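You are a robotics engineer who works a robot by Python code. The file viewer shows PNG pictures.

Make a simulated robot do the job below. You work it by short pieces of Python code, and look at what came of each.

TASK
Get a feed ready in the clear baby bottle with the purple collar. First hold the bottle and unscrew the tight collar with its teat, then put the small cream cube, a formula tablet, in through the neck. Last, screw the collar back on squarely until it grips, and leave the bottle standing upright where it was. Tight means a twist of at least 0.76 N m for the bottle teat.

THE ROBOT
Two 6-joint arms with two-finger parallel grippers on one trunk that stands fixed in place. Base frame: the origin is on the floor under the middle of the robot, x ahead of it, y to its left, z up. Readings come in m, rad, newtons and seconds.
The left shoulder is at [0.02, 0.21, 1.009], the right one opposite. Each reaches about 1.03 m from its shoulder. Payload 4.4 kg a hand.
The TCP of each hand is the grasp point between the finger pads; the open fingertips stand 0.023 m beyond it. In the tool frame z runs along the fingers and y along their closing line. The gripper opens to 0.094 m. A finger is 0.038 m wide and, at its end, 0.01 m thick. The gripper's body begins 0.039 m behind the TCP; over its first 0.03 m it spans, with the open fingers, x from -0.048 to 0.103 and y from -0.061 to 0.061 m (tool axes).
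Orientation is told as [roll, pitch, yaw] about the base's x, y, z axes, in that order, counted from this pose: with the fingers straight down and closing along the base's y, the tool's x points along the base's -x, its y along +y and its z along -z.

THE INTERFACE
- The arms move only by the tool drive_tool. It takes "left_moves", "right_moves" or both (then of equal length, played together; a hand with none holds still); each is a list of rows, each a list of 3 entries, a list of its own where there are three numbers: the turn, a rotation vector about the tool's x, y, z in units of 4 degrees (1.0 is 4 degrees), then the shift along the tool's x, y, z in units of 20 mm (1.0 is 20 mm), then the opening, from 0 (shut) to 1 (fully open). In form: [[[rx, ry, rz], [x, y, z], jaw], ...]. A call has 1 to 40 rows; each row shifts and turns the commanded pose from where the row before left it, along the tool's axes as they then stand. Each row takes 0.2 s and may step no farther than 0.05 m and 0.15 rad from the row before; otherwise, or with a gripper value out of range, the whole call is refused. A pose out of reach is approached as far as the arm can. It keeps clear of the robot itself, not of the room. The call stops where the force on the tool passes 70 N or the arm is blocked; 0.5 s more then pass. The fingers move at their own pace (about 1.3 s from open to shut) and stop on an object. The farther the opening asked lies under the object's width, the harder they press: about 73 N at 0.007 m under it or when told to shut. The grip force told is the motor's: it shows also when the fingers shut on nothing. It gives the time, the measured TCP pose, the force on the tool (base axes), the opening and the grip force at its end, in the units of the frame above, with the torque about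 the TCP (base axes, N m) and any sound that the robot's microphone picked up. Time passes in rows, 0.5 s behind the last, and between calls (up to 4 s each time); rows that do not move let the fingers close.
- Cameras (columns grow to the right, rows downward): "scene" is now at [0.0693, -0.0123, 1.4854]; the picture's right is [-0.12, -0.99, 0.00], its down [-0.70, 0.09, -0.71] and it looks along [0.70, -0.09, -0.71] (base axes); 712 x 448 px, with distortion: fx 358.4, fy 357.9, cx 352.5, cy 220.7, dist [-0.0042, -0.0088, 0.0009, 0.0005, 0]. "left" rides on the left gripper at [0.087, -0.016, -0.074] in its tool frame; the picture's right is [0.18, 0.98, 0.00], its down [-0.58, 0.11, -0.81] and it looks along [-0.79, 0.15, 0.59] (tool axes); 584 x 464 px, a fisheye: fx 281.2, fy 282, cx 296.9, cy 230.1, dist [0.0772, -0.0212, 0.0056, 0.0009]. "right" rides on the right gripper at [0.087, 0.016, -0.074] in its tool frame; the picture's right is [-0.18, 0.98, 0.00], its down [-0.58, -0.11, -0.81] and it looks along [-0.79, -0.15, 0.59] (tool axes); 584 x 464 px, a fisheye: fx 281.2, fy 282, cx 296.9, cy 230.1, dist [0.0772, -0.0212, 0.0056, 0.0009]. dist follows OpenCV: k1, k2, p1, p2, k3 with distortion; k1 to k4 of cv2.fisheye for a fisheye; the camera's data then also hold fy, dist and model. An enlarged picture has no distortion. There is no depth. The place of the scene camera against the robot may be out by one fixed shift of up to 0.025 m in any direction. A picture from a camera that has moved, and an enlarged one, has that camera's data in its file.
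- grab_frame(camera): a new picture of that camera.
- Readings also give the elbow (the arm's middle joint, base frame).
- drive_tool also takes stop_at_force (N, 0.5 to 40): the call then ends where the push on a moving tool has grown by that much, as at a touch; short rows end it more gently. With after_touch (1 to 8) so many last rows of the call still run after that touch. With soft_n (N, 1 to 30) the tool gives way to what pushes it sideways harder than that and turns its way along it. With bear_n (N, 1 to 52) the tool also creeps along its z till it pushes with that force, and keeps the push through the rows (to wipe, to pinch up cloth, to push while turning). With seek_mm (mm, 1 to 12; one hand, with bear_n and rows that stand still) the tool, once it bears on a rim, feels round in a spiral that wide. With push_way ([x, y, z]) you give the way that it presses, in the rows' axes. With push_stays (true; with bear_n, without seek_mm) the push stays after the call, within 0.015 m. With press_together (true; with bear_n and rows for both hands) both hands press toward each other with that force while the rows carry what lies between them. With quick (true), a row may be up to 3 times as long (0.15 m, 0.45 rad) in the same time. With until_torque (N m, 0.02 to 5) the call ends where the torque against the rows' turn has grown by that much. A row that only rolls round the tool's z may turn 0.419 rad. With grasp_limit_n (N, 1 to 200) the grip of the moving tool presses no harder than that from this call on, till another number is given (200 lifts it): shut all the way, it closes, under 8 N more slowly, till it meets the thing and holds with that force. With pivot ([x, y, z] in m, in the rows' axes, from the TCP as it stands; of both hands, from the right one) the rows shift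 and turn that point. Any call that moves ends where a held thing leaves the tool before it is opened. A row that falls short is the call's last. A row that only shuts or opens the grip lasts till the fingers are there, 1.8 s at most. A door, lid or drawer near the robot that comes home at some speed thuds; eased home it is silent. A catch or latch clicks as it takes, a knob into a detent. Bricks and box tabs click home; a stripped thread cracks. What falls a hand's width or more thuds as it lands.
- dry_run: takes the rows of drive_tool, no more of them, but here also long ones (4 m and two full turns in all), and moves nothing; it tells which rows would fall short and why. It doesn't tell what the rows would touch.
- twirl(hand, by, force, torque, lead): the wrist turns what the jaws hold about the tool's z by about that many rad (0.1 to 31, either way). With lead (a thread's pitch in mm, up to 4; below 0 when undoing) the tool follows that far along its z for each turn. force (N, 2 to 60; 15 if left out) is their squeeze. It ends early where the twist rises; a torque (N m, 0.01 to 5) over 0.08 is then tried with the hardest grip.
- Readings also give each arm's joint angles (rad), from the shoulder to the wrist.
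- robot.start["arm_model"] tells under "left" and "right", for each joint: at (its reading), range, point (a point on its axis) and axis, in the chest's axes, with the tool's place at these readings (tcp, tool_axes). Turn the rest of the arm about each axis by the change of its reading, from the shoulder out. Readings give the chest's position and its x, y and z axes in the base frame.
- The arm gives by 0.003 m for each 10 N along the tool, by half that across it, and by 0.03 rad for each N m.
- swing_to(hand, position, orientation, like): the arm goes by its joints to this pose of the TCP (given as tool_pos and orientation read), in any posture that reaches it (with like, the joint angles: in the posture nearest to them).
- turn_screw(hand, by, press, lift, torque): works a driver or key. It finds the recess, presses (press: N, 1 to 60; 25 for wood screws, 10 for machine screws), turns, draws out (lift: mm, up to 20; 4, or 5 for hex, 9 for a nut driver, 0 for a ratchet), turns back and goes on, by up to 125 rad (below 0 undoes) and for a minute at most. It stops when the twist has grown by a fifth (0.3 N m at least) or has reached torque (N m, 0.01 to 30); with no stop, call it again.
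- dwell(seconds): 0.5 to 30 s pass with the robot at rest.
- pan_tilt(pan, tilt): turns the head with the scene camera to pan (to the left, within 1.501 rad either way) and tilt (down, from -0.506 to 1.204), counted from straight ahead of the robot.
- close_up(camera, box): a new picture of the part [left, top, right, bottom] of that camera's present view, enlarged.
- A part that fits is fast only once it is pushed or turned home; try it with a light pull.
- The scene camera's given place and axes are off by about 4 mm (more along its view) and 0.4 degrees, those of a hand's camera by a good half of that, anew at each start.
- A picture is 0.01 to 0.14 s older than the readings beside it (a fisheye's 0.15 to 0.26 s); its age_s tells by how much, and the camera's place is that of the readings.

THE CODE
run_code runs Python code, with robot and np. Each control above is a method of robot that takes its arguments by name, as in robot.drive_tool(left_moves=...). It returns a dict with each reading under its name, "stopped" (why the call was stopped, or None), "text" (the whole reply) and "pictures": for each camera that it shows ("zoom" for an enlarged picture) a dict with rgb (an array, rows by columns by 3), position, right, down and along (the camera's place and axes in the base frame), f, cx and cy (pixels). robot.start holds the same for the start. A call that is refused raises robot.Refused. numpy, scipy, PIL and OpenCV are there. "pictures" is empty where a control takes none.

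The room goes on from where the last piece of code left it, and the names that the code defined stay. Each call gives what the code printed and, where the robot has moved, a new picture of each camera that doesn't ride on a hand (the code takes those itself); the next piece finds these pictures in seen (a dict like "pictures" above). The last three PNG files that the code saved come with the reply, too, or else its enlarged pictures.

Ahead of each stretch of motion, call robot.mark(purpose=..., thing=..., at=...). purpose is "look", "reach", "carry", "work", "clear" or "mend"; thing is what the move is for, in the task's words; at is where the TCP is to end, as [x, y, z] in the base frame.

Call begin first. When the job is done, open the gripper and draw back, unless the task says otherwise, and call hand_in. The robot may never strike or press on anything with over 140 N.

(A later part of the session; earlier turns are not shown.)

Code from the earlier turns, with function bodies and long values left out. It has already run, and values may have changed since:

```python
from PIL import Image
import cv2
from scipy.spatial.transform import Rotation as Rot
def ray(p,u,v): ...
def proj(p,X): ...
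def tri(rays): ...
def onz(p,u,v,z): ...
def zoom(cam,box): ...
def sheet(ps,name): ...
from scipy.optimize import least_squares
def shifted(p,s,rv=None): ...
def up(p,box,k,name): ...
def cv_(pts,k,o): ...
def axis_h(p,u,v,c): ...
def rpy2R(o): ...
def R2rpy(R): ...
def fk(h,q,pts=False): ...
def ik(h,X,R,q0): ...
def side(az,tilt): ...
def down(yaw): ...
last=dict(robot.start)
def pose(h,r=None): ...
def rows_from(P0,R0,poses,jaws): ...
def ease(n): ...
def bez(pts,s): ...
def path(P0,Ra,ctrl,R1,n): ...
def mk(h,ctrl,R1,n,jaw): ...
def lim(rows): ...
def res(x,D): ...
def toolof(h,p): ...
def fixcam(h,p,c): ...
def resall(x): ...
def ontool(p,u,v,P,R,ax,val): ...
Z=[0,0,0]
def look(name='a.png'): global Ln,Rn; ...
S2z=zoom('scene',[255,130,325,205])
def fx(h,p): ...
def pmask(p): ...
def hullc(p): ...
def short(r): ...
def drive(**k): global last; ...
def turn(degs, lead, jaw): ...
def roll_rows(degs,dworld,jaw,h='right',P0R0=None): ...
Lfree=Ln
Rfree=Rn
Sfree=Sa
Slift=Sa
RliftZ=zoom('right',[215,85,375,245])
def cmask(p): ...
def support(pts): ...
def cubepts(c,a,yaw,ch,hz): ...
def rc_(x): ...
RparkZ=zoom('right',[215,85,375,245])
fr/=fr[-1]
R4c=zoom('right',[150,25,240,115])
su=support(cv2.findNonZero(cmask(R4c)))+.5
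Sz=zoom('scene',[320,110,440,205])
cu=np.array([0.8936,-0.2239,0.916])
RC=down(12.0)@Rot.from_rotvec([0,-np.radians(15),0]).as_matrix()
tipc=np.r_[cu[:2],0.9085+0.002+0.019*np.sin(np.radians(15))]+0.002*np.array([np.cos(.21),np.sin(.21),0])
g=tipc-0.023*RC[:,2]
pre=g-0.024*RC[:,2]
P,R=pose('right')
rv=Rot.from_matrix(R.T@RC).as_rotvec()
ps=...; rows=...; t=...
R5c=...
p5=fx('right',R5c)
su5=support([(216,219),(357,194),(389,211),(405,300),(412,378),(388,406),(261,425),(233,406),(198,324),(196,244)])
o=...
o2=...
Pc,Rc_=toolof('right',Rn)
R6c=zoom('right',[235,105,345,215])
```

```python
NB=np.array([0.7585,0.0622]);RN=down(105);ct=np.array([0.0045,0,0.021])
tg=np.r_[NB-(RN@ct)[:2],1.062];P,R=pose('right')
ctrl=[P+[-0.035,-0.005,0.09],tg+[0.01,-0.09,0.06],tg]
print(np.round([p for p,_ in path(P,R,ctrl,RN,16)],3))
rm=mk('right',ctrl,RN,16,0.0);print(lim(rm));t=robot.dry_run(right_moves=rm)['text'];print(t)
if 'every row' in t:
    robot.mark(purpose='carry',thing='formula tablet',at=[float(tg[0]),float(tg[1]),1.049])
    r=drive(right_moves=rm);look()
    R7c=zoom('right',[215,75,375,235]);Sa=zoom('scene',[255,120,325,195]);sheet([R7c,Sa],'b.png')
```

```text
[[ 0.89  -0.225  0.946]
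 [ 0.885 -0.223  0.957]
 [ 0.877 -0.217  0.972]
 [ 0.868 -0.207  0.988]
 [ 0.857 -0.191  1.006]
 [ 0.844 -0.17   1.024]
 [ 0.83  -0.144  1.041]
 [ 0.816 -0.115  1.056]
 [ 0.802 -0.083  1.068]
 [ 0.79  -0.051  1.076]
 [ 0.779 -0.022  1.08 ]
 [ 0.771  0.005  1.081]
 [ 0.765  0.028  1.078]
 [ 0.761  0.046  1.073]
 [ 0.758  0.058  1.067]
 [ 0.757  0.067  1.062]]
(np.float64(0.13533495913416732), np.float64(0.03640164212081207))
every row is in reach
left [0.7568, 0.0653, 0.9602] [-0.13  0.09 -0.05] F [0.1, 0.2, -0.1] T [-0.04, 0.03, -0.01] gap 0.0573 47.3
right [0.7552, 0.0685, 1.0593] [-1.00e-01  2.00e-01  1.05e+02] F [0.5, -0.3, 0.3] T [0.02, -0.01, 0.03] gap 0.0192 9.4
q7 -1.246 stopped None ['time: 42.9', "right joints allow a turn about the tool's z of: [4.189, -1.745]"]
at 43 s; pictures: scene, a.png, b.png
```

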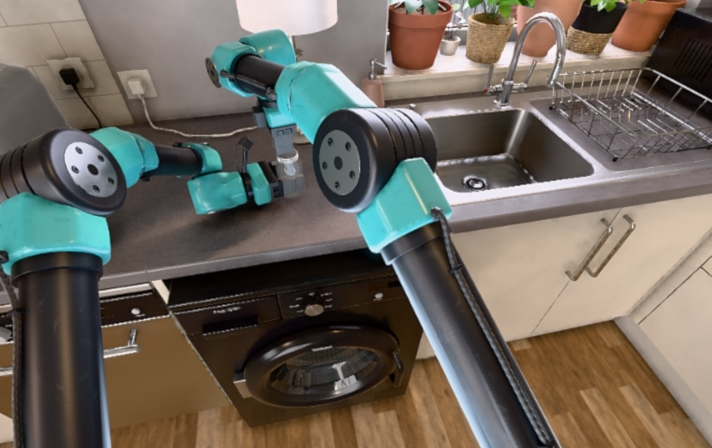

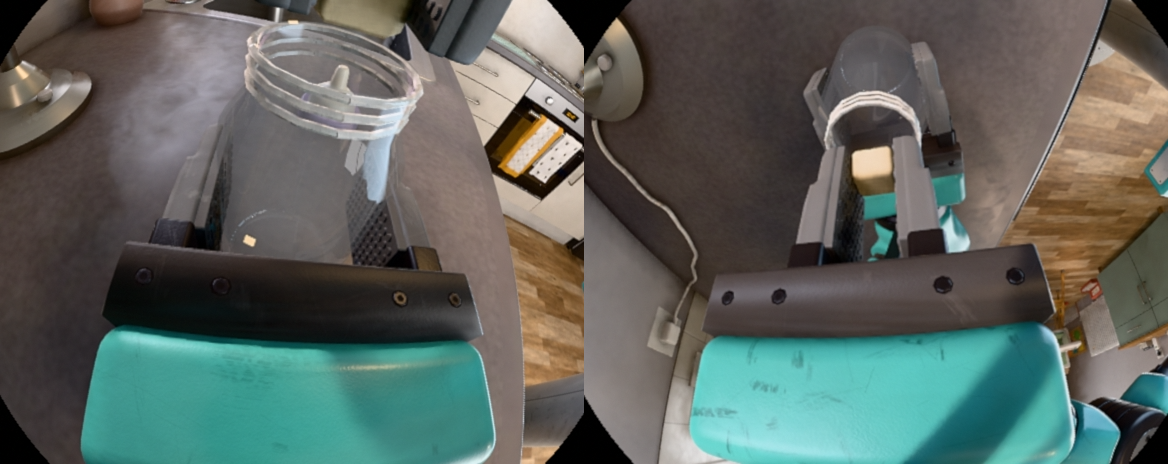

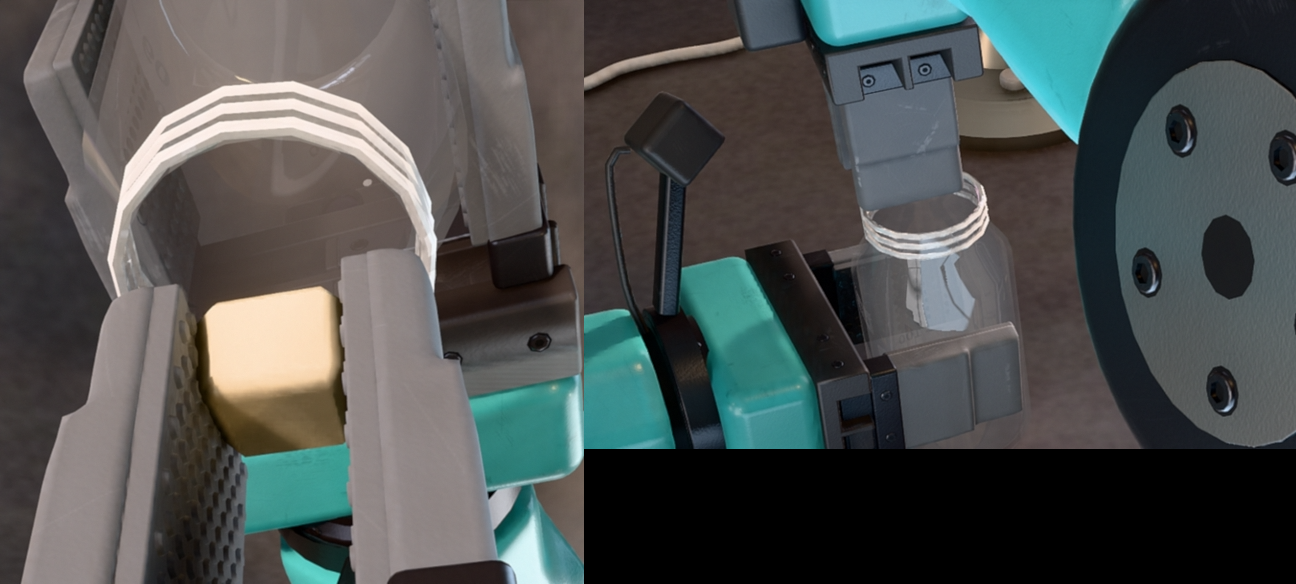

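```python
def fitring(p,pts,rad=None,z0=0.05):
    P,R=toolof('right',p);q=fx('right',p)
    def f(x):
        r_=rad if rad else x[3]
        return np.array([np.linalg.norm(ontool(q,u,v,P,R,2,x[2])[:2]-x[:2])-r_ for u,v in pts])*1000
    o=least_squares(f,[0,0,z0] if rad else [0,0,z0,.024]);return o.x,o.fun.round(2),P+R@o.x[:3]
ringA=cv_([(312,310),(386,220),(498,163),(634,155),(757,197),(847,279),(889,383)],2,(0,0))
ringB=[(124,170),(163,118),(224,86),(293,81),(358,106),(406,151),(428,205)]
for rad in(.024,.0245,.025):
    print(rad,fitring(RliftZ,ringA,rad));print(rad,fitring(R7c,ringB,rad))
colA=cv_([(208,515),(272,435),(358,378),(465,340),(588,324),(700,340),(802,382),(878,442),(930,520)],2,(0,0))
print('collar',fitring(RliftZ,colA,.0274,.025))
```

```text
0.024 (array([-0.0006471 , -0.00015146,  0.0539711 ]), array([-0.02, -0.02,  0.07,  0.  , -0.03, -0.04,  0.04]), array([0.75892835, 0.0613104 , 1.01073239]))
0.024 (array([ 0.00644058, -0.00226509,  0.05070201]), array([ 0.01, -0.08,  0.03,  0.16, -0.11, -0.08,  0.07]), array([0.75872425, 0.06200655, 1.00856991]))
0.0245 (array([-0.00252861, -0.00051757,  0.05663941]), array([-0.02, -0.02,  0.07,  0.  , -0.03, -0.04,  0.04]), array([0.75701345, 0.06117474, 1.00806632]))
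0.0245 (array([ 0.00470685, -0.00267532,  0.05330238]), array([ 0.01, -0.08,  0.03,  0.16, -0.12, -0.08,  0.07]), array([0.75867877, 0.06378037, 1.00596464]))
0.025 (array([-0.00441011, -0.00088368,  0.05930771]), array([-0.02, -0.02,  0.07,  0.  , -0.03, -0.04,  0.04]), array([0.75509855, 0.06103908, 1.00540025]))
0.025 (array([ 0.00297313, -0.00308556,  0.05590276]), array([ 0.01, -0.08,  0.03,  0.17, -0.12, -0.08,  0.08]), array([0.75863329, 0.06555419, 1.00335938]))
collar (array([-0.00045158, -0.00125364,  0.02761596]), array([ 0.21, -0.05, -0.23, -0.23,  0.11,  0.18,  0.17,  0.04, -0.22]), array([0.75885913, 0.06241141, 1.03708707]))
at 43 s; pictures: none, as the robot has not moved
```

```python
r=drive(right_moves=[[Z,[0.07,-0.085,0.3],0.0],[Z,[0.025,-0.03,0.3],0.0],[Z,Z,0.0],[Z,Z,0.36]])
look();Sa=zoom('scene',[255,130,325,205]);Lz=zoom('left',[200,100,400,280]);sheet([Lz,Sa],'b.png')
```

```text
left [0.7568, 0.0654, 0.9602] [-0.13  0.08 -0.16] F [-0.2, 0.3, -0.7] T [0.0, -0.01, -0.04] gap 0.0573 47.1
right [0.7596, 0.0654, 1.048] [-1.000e-01  2.000e-01  1.049e+02] F [0.2, 0.0, -0.4] T [0.01, -0.02, 0.03] gap 0.0333 0.1
q7 -1.248 stopped None ['time: 44.0', "right joints allow a turn about the tool's z of: [4.189, -1.745]"]
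at 44 s; pictures: scene, a.png, b.png
```

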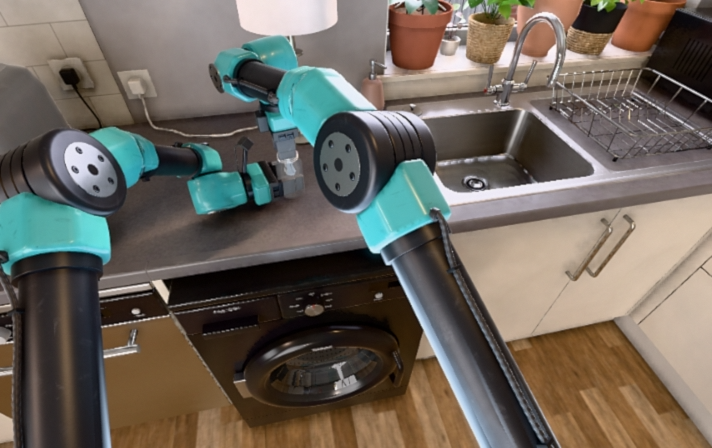

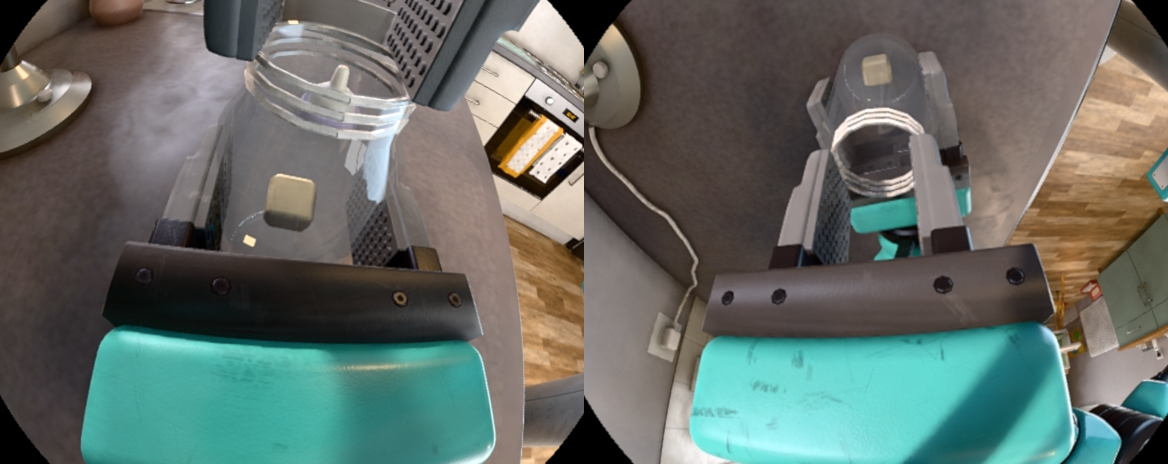

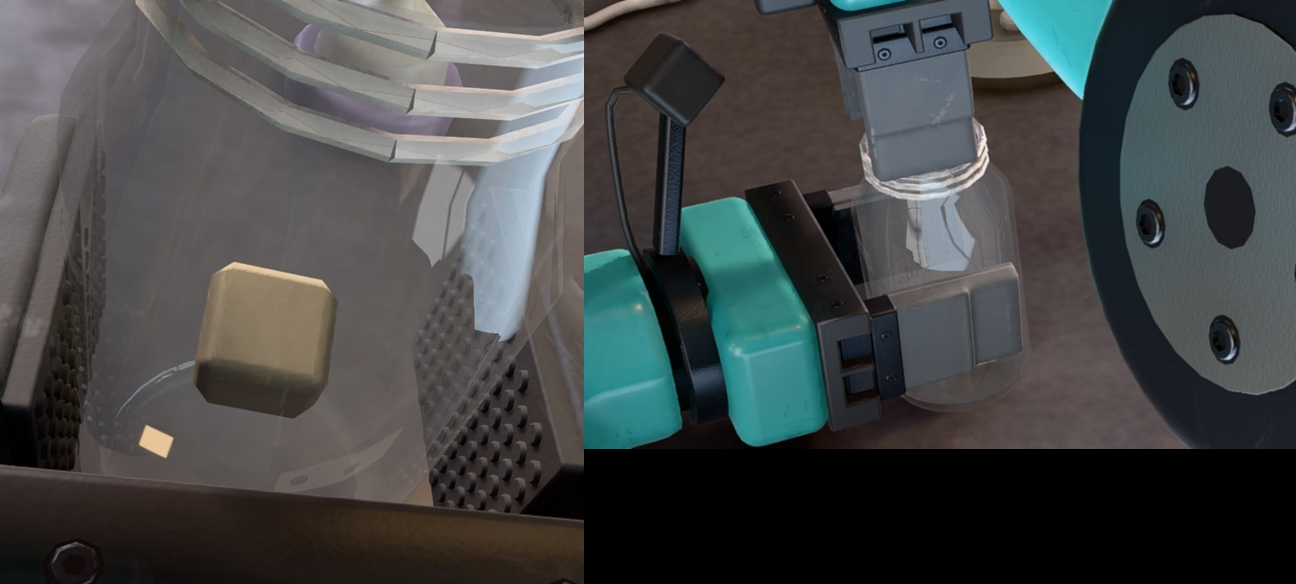

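```python
Sz2=zoom('scene',[320,110,440,205])
print('collar unmoved',np.abs(Sz2['rgb'][260:390,160:280].astype(float)-Sz['rgb'][260:390,160:280]).mean())
PK=np.array([0.7725,-0.0853,0.9325]);RK=down(191);P,R=pose('right')
ov=PK+[0,0,0.045]
ctrl=[P+[0.002,-0.05,0.035],ov+[0,-0.008,0.12],ov]
print(np.round([p for p,_ in path(P,R,ctrl,RK,14)],3))
rm=mk('right',ctrl,RK,14,[0.36]*3+[0.78]*11);print(lim(rm));t=robot.dry_run(right_moves=rm+[[Z,[0,0,2.2],.78]])['text'];print(t)
sheet([Sz,Sz2],'c.png')
```

```text
collar unmoved 54.64352564102564
[[ 0.76   0.06   1.052]
 [ 0.76   0.051  1.057]
 [ 0.761  0.039  1.062]
 [ 0.762  0.024  1.067]
 [ 0.764  0.006  1.071]
 [ 0.765 -0.013  1.073]
 [ 0.767 -0.032  1.071]
 [ 0.768 -0.049  1.065]
 [ 0.77  -0.064  1.054]
 [ 0.771 -0.075  1.04 ]
 [ 0.772 -0.081  1.023]
 [ 0.772 -0.085  1.006]
 [ 0.772 -0.086  0.989]
 [ 0.772 -0.085  0.978]]
(np.float64(0.1414965394614236), np.float64(0.019140059297120156))
every row is in reach
at 44 s; pictures: scene, c.png
```

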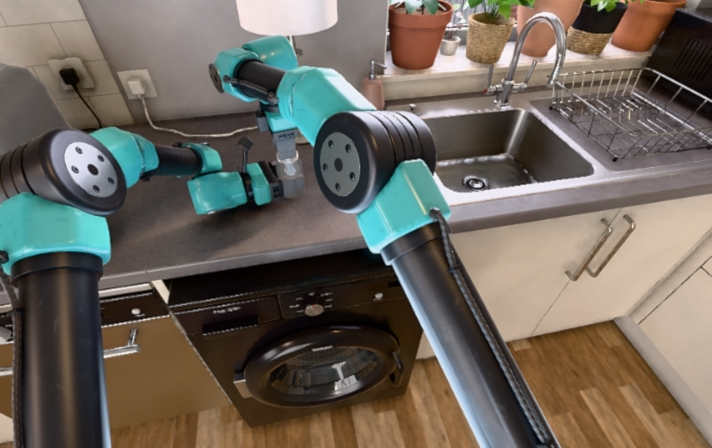

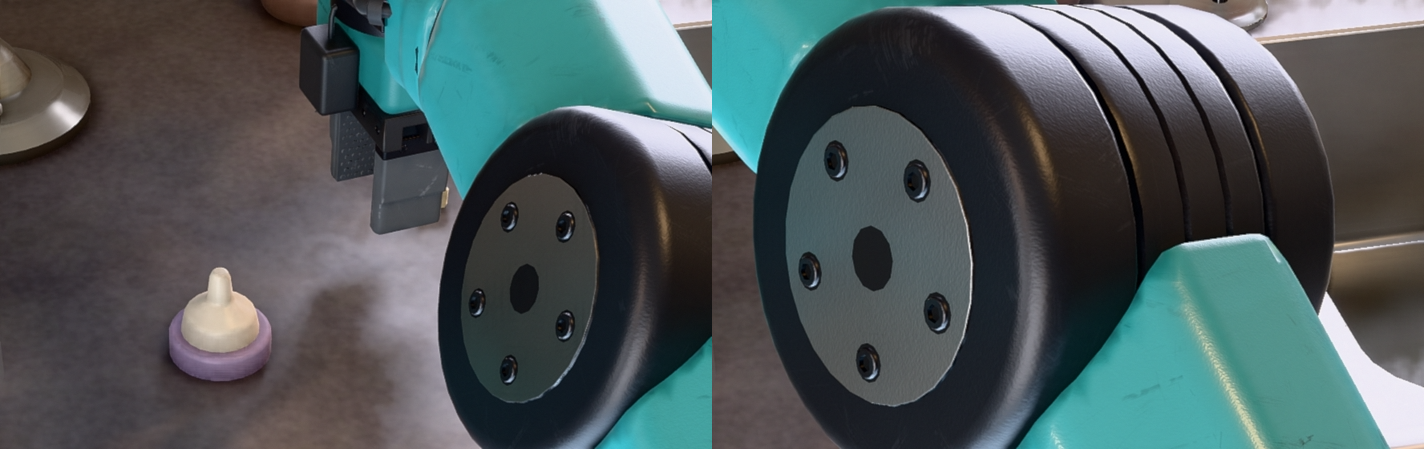

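```python
robot.mark(purpose='reach',thing='collar with its teat',at=[float(v) for v in PK])
r=drive(right_moves=rm);look()
R8=zoom('right',[215,45,375,205]);Image.fromarray(R8['rgb']).resize((1168,1168),Image.BICUBIC).save('b.png')
Image.fromarray(RparkZ['rgb']).resize((1168,1168),Image.BICUBIC).save('c.png')
```

```text
left [0.7568, 0.0654, 0.9602] [-0.13  0.09 -0.16] F [0.7, -0.6, 0.9] T [-0.01, -0.03, 0.04] gap 0.0573 47.6
right [0.7727, -0.0856, 0.9768] [ 1.000e-01 -1.000e-01 -1.689e+02] F [0.3, -0.1, 0.1] T [0.01, 0.03, 0.02] gap 0.0732 0.1
q7 -2.871 stopped None ['time: 47.3', "right joints allow a turn about the tool's z of: [5.76, 0.0]"]
at 47 s; pictures: scene, a.png, b.png, c.png
```

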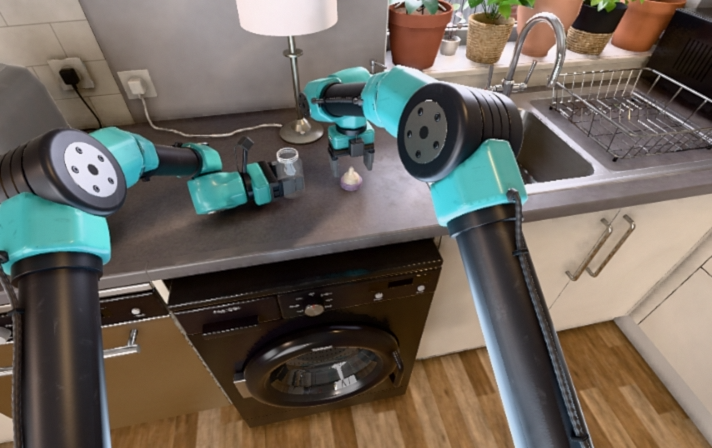

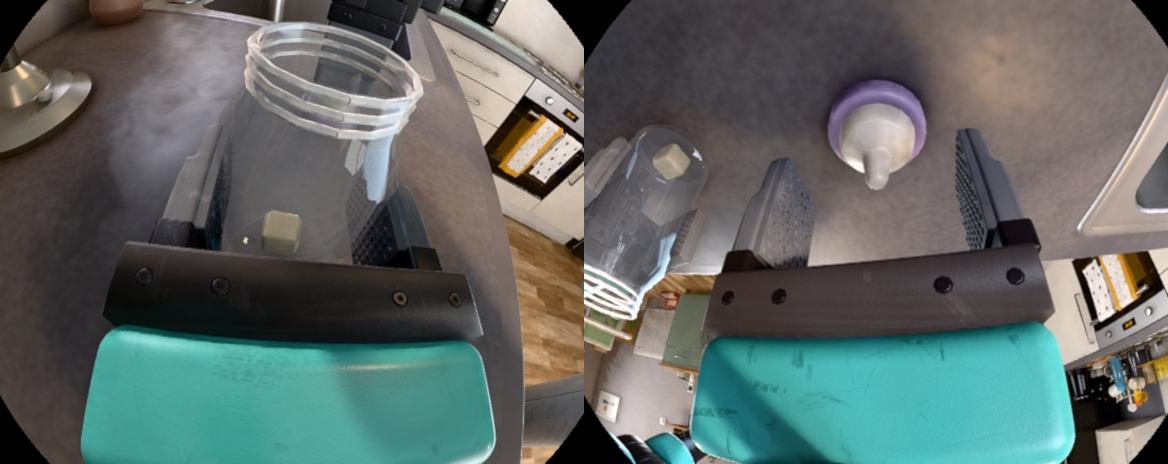

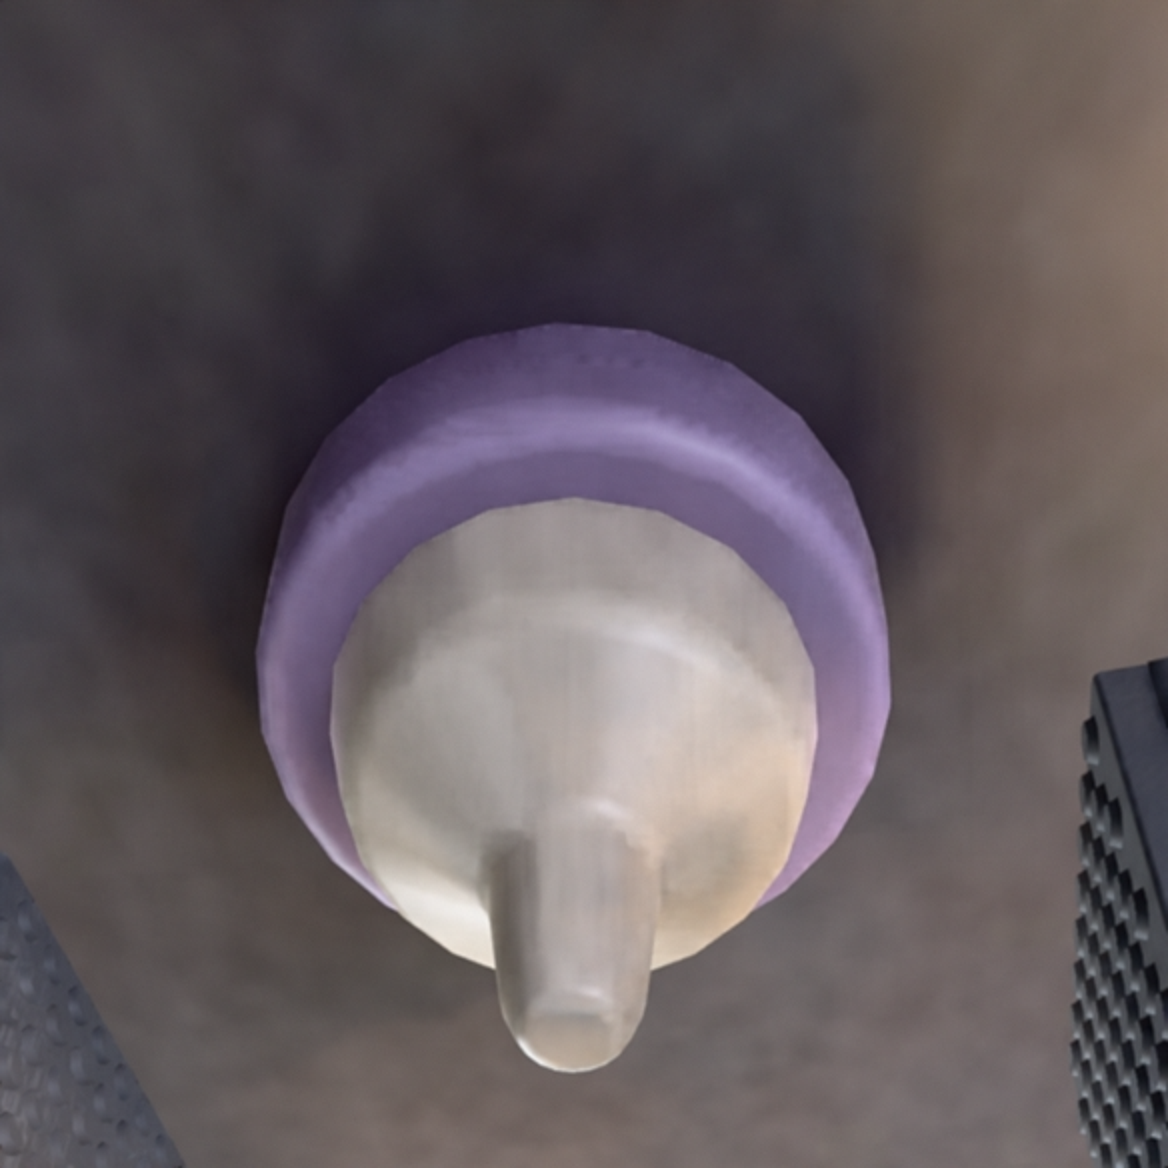

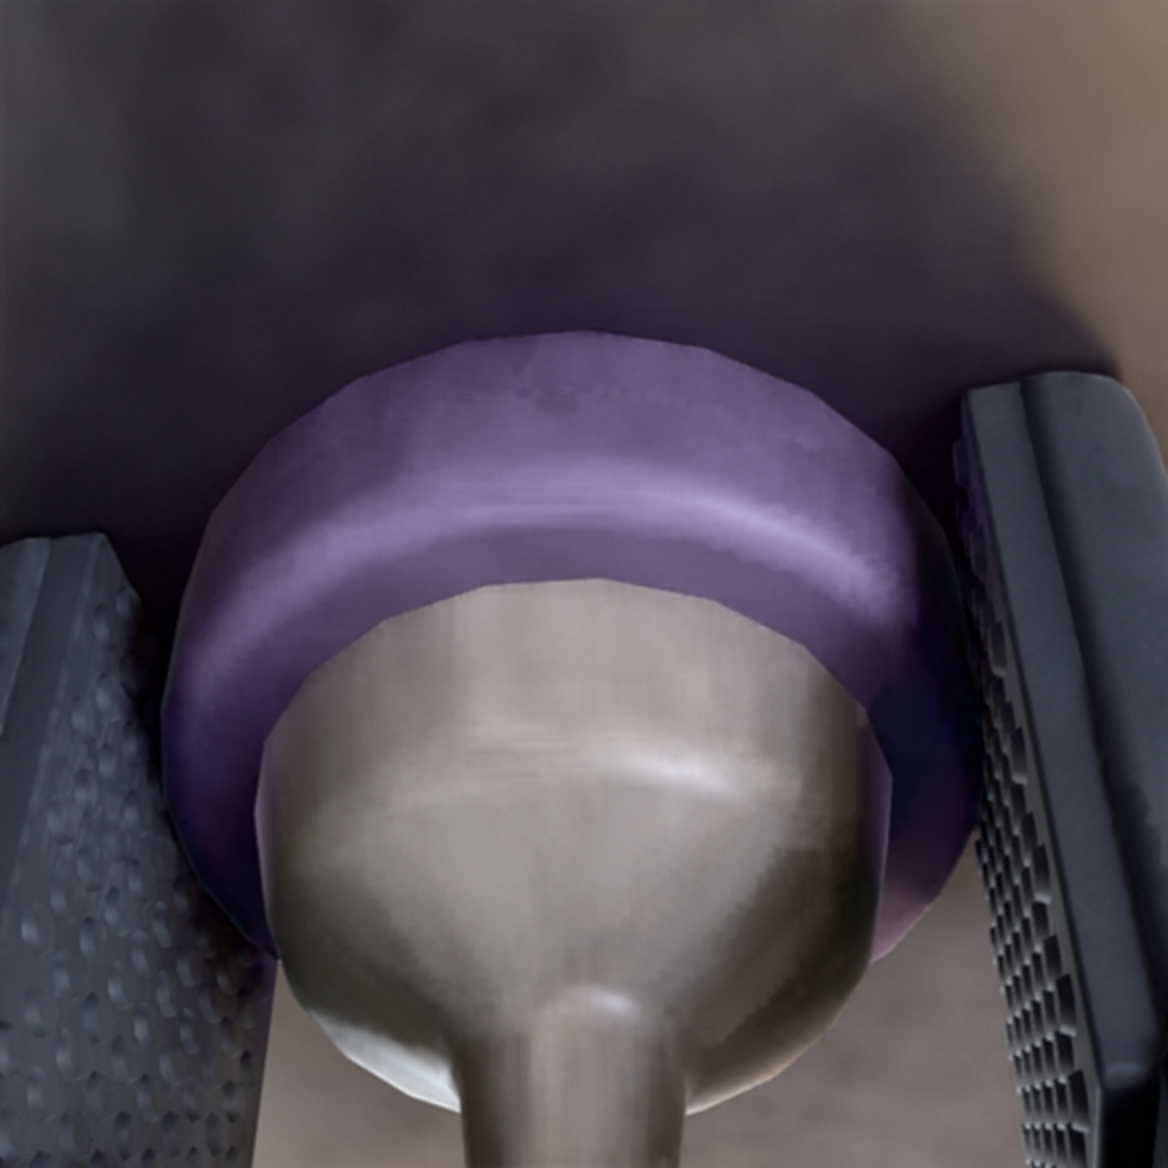

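```python
c8=cv_([(287,505),(326,438),(387,379),(467,339),(556,322),(648,330),(731,362),(799,414),(848,479)],2,(0,0))
cP=cv_([(210,517),(270,440),(357,380),(465,342),(586,331),(705,347),(812,391),(894,457)],2,(0,0))
t8=cv_([(361,607),(412,550),(488,511),(576,498),(660,511),(733,548),(787,604)],2,(0,0))
tP=cv_([(307,676),(384,620),(487,586),(601,578),(712,599),(803,645),(865,709)],2,(0,0))
for rad in(.027,.0274):
    print(fitring(R8,c8,rad,.07));print(fitring(RparkZ,cP,rad,.025))
for rad in(.0205,.021):
    print(fitring(R8,t8,rad,.055));print(fitring(RparkZ,tP,rad,.01))
```

```text
(array([ 0.0018885 , -0.00098834,  0.06658635]), array([ 0.03, -0.04,  0.01, -0.02, -0.  ,  0.03,  0.02, -0.03,  0.  ]), array([ 0.77460281, -0.08492557,  0.91232153]))
(array([ 0.00213364, -0.00049362,  0.02352838]), array([ 0.02, -0.01, -0.02, -0.01, -0.03,  0.05,  0.05, -0.05]), array([ 0.77462086, -0.08404775,  0.90911777]))
(array([ 0.00058831, -0.00126093,  0.06867082]), array([ 0.03, -0.04,  0.01, -0.02, -0.  ,  0.03,  0.02, -0.03,  0.  ]), array([ 0.77327435, -0.08491299,  0.91023715]))
(array([ 0.00083696, -0.00075912,  0.02497508]), array([ 0.02, -0.01, -0.02, -0.01, -0.03,  0.05,  0.05, -0.05]), array([ 0.77330058, -0.08412867,  0.90767024]))
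(array([ 0.00240051, -0.00072647,  0.05197585]), array([-0.03,  0.05, -0.  , -0.04,  0.01,  0.01, -0.  ]), array([ 0.77515676, -0.08504982,  0.92693267]))
(array([ 0.00265571, -0.00040846,  0.00901694]), array([ 0.02, -0.  , -0.05,  0.01,  0.04,  0.01, -0.02]), array([ 0.77513944, -0.0840027 ,  0.92363033]))
(array([ 0.00027243, -0.00116886,  0.05505125]), array([-0.03,  0.05, -0.  , -0.04,  0.01,  0.01, -0.  ]), array([ 0.77298319, -0.08503213,  0.92385744]))
(array([ 0.00053367, -0.0008435 ,  0.01104477]), array([ 0.02, -0.  , -0.05,  0.01,  0.04,  0.01, -0.03]), array([ 0.77297846, -0.08413483,  0.92160118]))
at 47 s; pictures: none, as the robot has not moved
```

```python
d=np.array([0.0002,-0.0004,0.0440])/0.02
r=drive(right_moves=[[Z,list(map(float,d*f_)),0.74] for f_ in(0.25,0.35,0.27,0.13)]+[[Z,Z,0.0]],grasp_limit_n=55)
rgrip=dict(last)
if 0.050<last['right_finger_gap']<0.056:
    P,R=pose('right');P=(P+np.array([0.7727,-0.0852,0.9328])*2)/3
    RS=down(195);tg=np.array([0.7585,0.0619,1.058])
    ctrl=[P+[0,-0.005,0.13],tg+[0.002,-0.10,0.035],tg]
    ps=path(P,RK,ctrl,RS,12);print(np.round([p for p,_ in ps],3))
    rm=rows_from(P,RK,ps,0.0);t=robot.dry_run(right_moves=rm)['text'];print(t,lim(rm))
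    if 'every row' in t:
        robot.mark(purpose='carry',thing='collar with its teat',at=[0.7585,0.0619,1.039])
        r=drive(right_moves=rm)
look();R9=zoom('right',[215,85,375,245]);Image.fromarray(R9['rgb']).resize((1168,1168),Image.BICUBIC).save('b.png')
Sa=zoom('scene',[255,130,325,205]);sheet([Slift,Sa],'c.png')
```

```text
left [0.7568, 0.0654, 0.9602] [-0.13  0.09 -0.16] F [-0.4, -0.6, 0.2] T [0.0, -0.01, 0.04] gap 0.0573 47.8
right [0.7713, -0.0853, 0.9342] [ 1.000e-01 -1.000e-01 -1.689e+02] F [-0.4, 0.6, 0.4] T [0.0, 0.0, 0.02] gap 0.0537 50.7
q7 -2.854 stopped None ['time: 49.6', "right joints allow a turn about the tool's z of: [5.76, 0.0]"]
[[ 0.772 -0.086  0.949]
 [ 0.772 -0.085  0.971]
 [ 0.771 -0.082  0.996]
 [ 0.77  -0.076  1.021]
 [ 0.768 -0.066  1.042]
 [ 0.766 -0.051  1.058]
 [ 0.764 -0.033  1.067]
 [ 0.762 -0.012  1.071]
 [ 0.761  0.01   1.071]
 [ 0.759  0.032  1.067]
 [ 0.759  0.05   1.062]
 [ 0.758  0.062  1.058]]
every row is in reach (np.float64(0.007656016047521461), np.float64(0.0252396873883833))
left [0.7568, 0.0653, 0.9602] [-0.08  0.11 -0.05] F [-0.1, -0.4, 0.4] T [0.02, 0.02, 0.02] gap 0.0573 46.9
right [0.7592, 0.0625, 1.0588] [ 2.000e-01 -1.000e-01 -1.649e+02] F [1.1, -0.2, -1.3] T [0.02, -0.03, 0.0] gap 0.0537 50.4
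q7 -2.829 stopped None ['time: 52.5', "right joints allow a turn about the tool's z of: [5.76, -0.175]"]
at 52 s; pictures: scene, a.png, b.png, c.png
```

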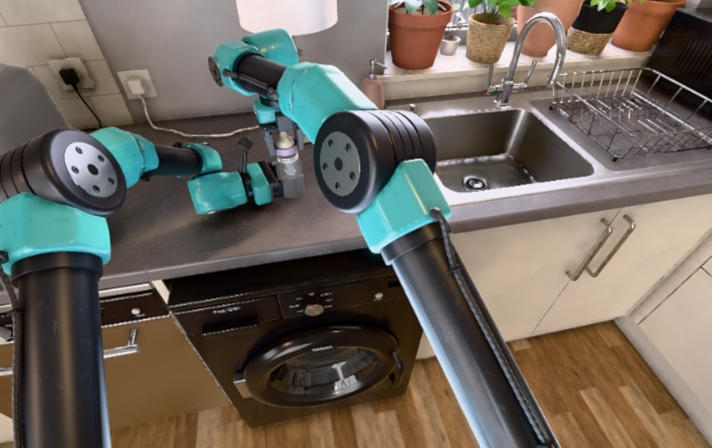

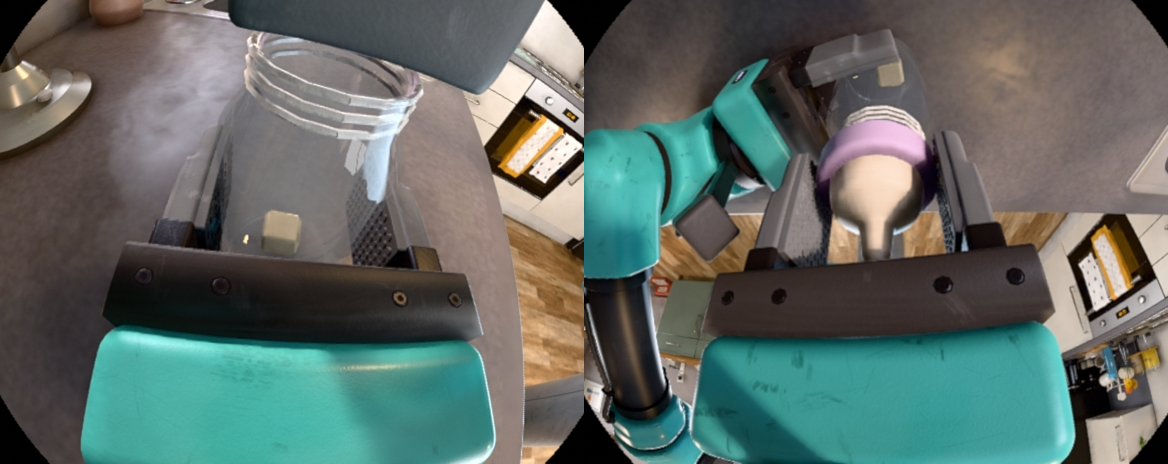

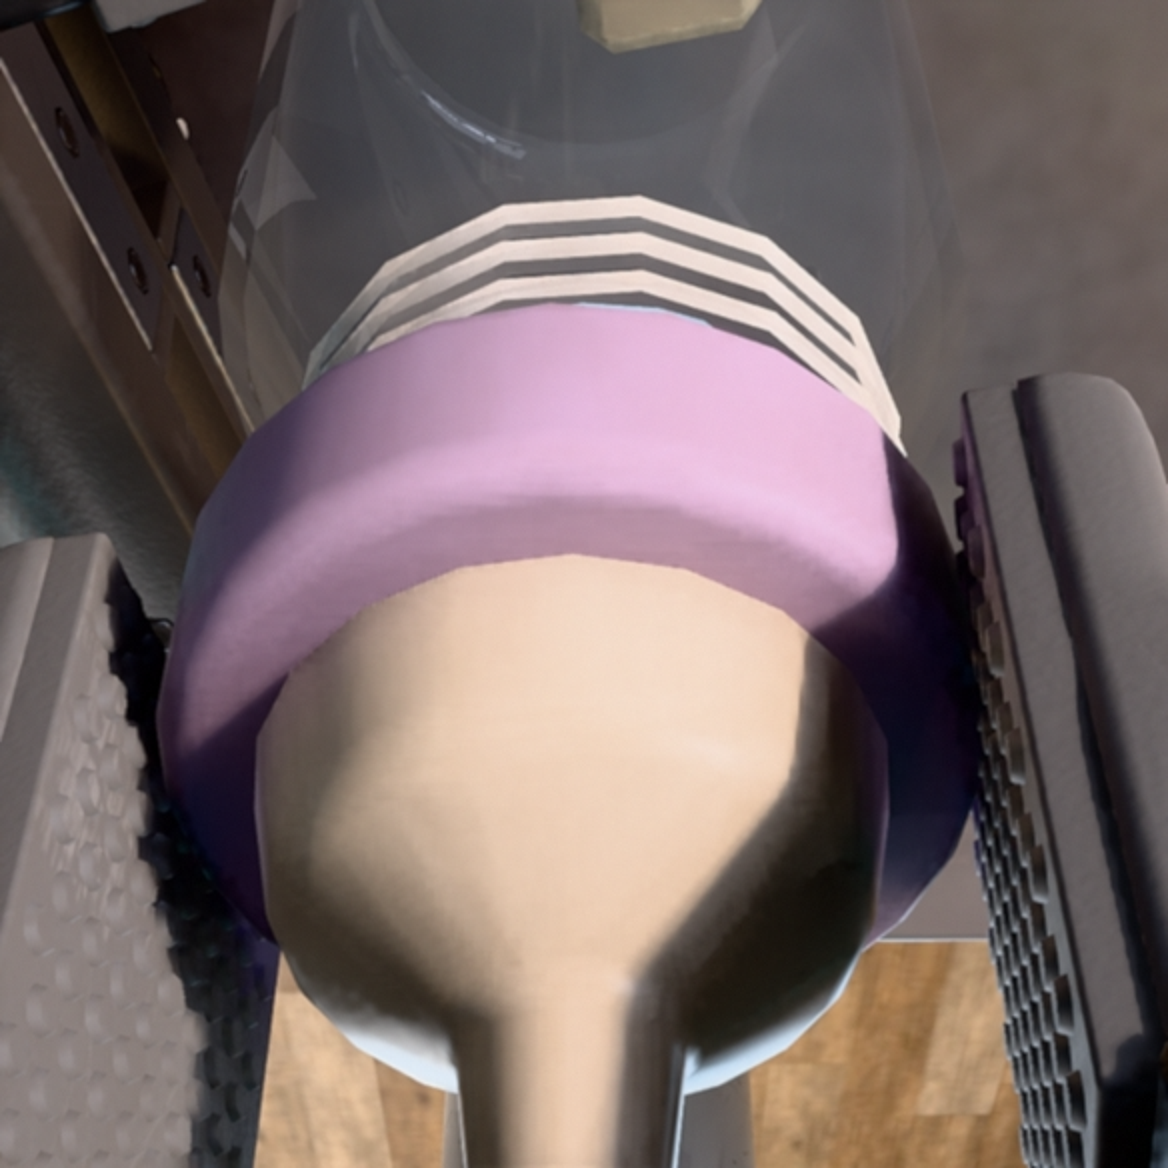

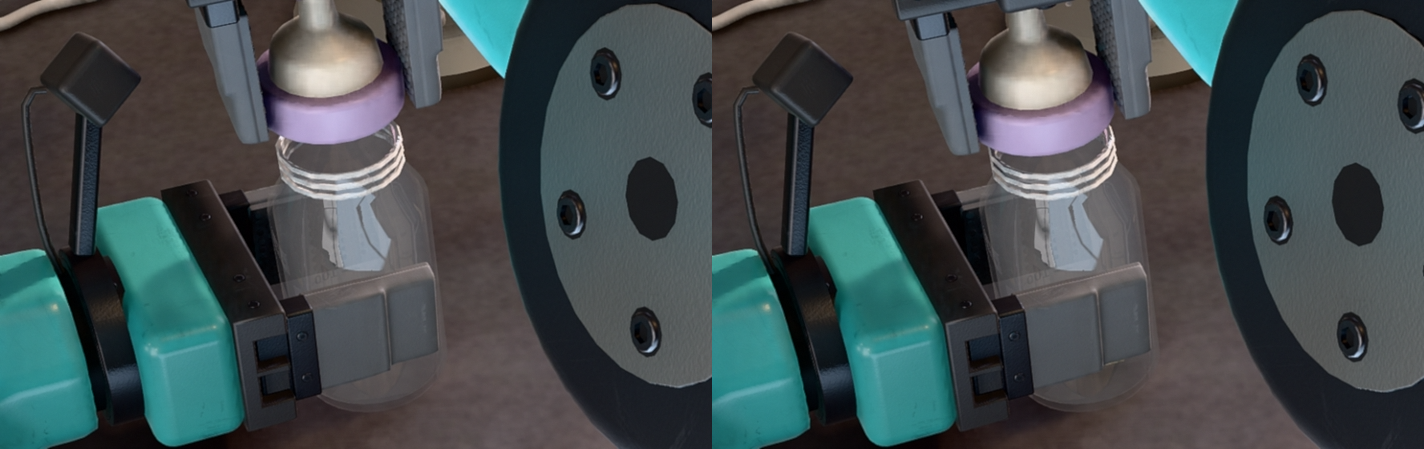

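```python
ring9=cv_([(308,359),(383,265),(500,205),(641,195),(767,236),(858,319),(900,420)],2,(0,0))
c9=cv_([(197,520),(251,437),(331,371),(433,325),(548,304),(668,313),(779,351),(868,411),(930,488)],2,(0,0))
t9=cv_([(291,670),(362,609),(460,568),(573,554),(687,570),(784,610),(852,671)],2,(0,0))
tA=cv_([(307,676),(384,620),(487,586),(601,578),(712,599),(803,645),(865,709)],2,(0,0))
print('neck now',fitring(R9,ring9,.024));print('neck then',fitring(RliftZ,ringA,.024))
print('collar now',fitring(R9,c9,.0274,.025));print('collar then',fitring(RparkZ,cP,.0274,.025))
print('teat now',fitring(R9,t9,.0209,.01));print('teat then',fitring(RparkZ,tP,.0209,.01))
```

```text
neck now (array([-0.00091098,  0.00027799,  0.04903989]), array([ 0.03, -0.05,  0.  ,  0.01,  0.05, -0.05,  0.01]), array([0.75787578, 0.06185935, 1.01099602]))
neck then (array([-0.0006471 , -0.00015146,  0.0539711 ]), array([-0.02, -0.02,  0.07,  0.  , -0.03, -0.04,  0.04]), array([0.75892835, 0.0613104 , 1.01073239]))
collar now (array([ 0.0010758 , -0.00086836,  0.02726121]), array([ 0.13, -0.08, -0.12, -0.05,  0.08,  0.09,  0.03, -0.02, -0.05]), array([0.75952237, 0.06357104, 1.03276671]))
collar then (array([ 0.00083696, -0.00075912,  0.02497508]), array([ 0.02, -0.01, -0.02, -0.01, -0.03,  0.05,  0.05, -0.05]), array([ 0.77330058, -0.08412867,  0.90767024]))
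teat now (array([ 0.00204376, -0.00064405,  0.01131037]), array([ 0.02, -0.03, -0.01,  0.01, -0.03,  0.06, -0.04]), array([0.7605341 , 0.0636708 , 1.04871652]))
teat then (array([ 0.00095808, -0.00075649,  0.0106392 ]), array([ 0.02, -0.  , -0.05,  0.01,  0.04,  0.01, -0.03]), array([ 0.77341066, -0.0841084 ,  0.92200701]))
at 52 s; pictures: none, as the robot has not moved
```

```python
rows=[[Z,[-0.08,0.025,0.15],0.0],[Z,[-0.055,0.017,0.2],0.0],[Z,[0,0,0.25],0.0],[Z,[0,0,0.2],0.0]]+[[Z,[0,0,0.07],0.0]]*6
r=drive(right_moves=rows,stop_at_force=4)
look();Sa=zoom('scene',[255,130,325,205]);sheet([Sfree,Sa],'b.png');sheet([Lfree,Rfree],'c.png')
```

```text
left [0.7567, 0.0653, 0.9602] [-0.13  0.08 -0.1 ] F [-0.7, -0.8, 0.4] T [0.02, -0.01, 0.0] gap 0.0573 46.8
right [0.7565, 0.0607, 1.0463] [ 2.00e-01 -1.00e-01 -1.65e+02] F [0.1, -0.1, 0.9] T [-0.03, -0.01, 0.0] gap 0.0537 50.8
q7 -2.82 stopped stopped in row 5 (right hand): the force on the tool changed by as much as was asked; the commanded pose now lies on the row's line, as far along as the tool got ['time: 54.0', "right joints allow a turn about the tool's z of: [5.76, -0.175]", "stopped in row 5 (right hand): the force on the tool changed by as much as was asked; the commanded pose now lies on the row's line, as far along as the tool got"]
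at 54 s; pictures: scene, a.png, b.png, c.png
```

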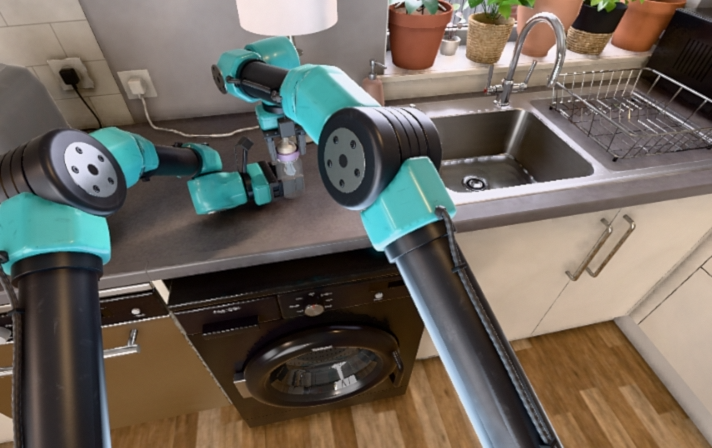

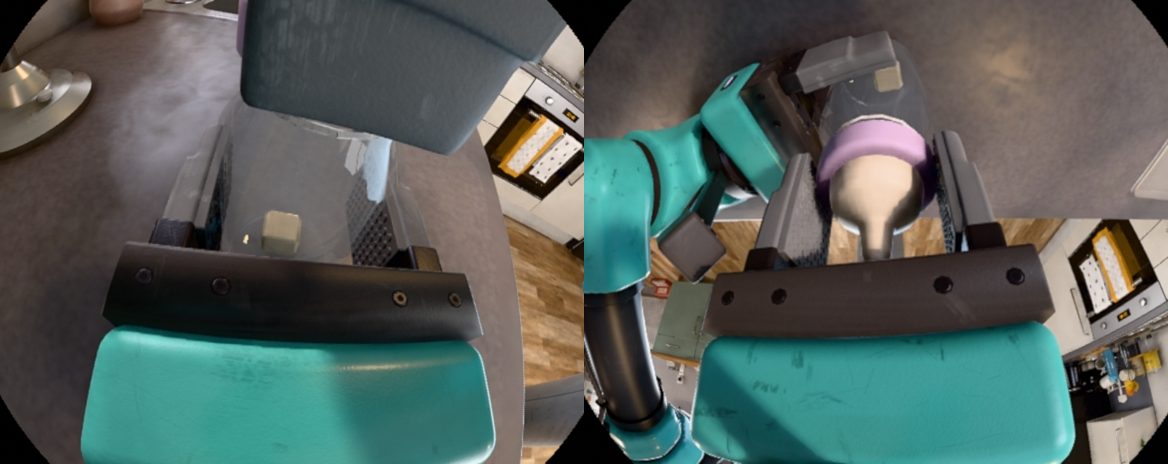

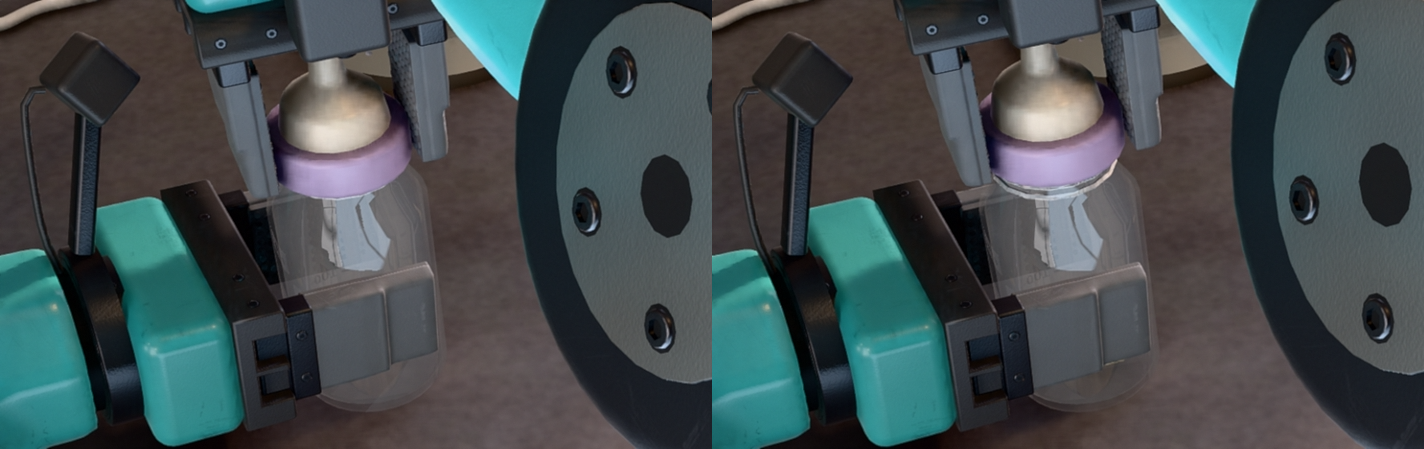

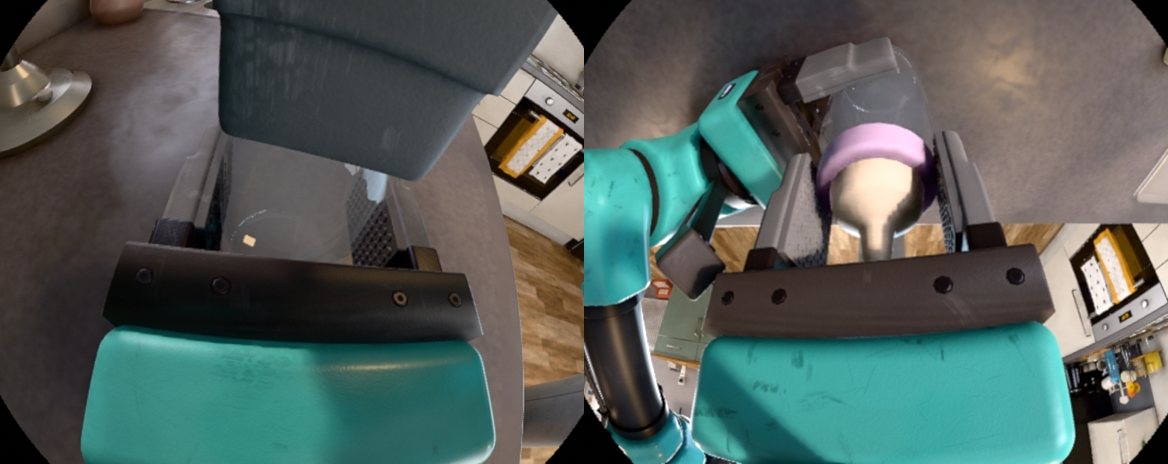

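```python
Stouch=Sa;Ltouch=Ln;Rtouch=Rn
R10=zoom('right',[215,85,375,245]);Image.fromarray(R10['rgb']).resize((1168,1168),Image.BICUBIC).save('a.png')
def crop(p,b,k): return {'rgb':cv2.resize(p['rgb'][b[1]:b[3],b[0]:b[2]],None,fx=k,fy=k,interpolation=cv2.INTER_CUBIC)}
bx=(245,40,435,230)
sheet([crop(S2z,bx,4),crop(Stouch,bx,4)],'b.png');sheet([crop(Sfree,bx,4),crop(Slift,bx,4)],'c.png')
```

```text
at 54 s; pictures: a.png, b.png, c.png
```

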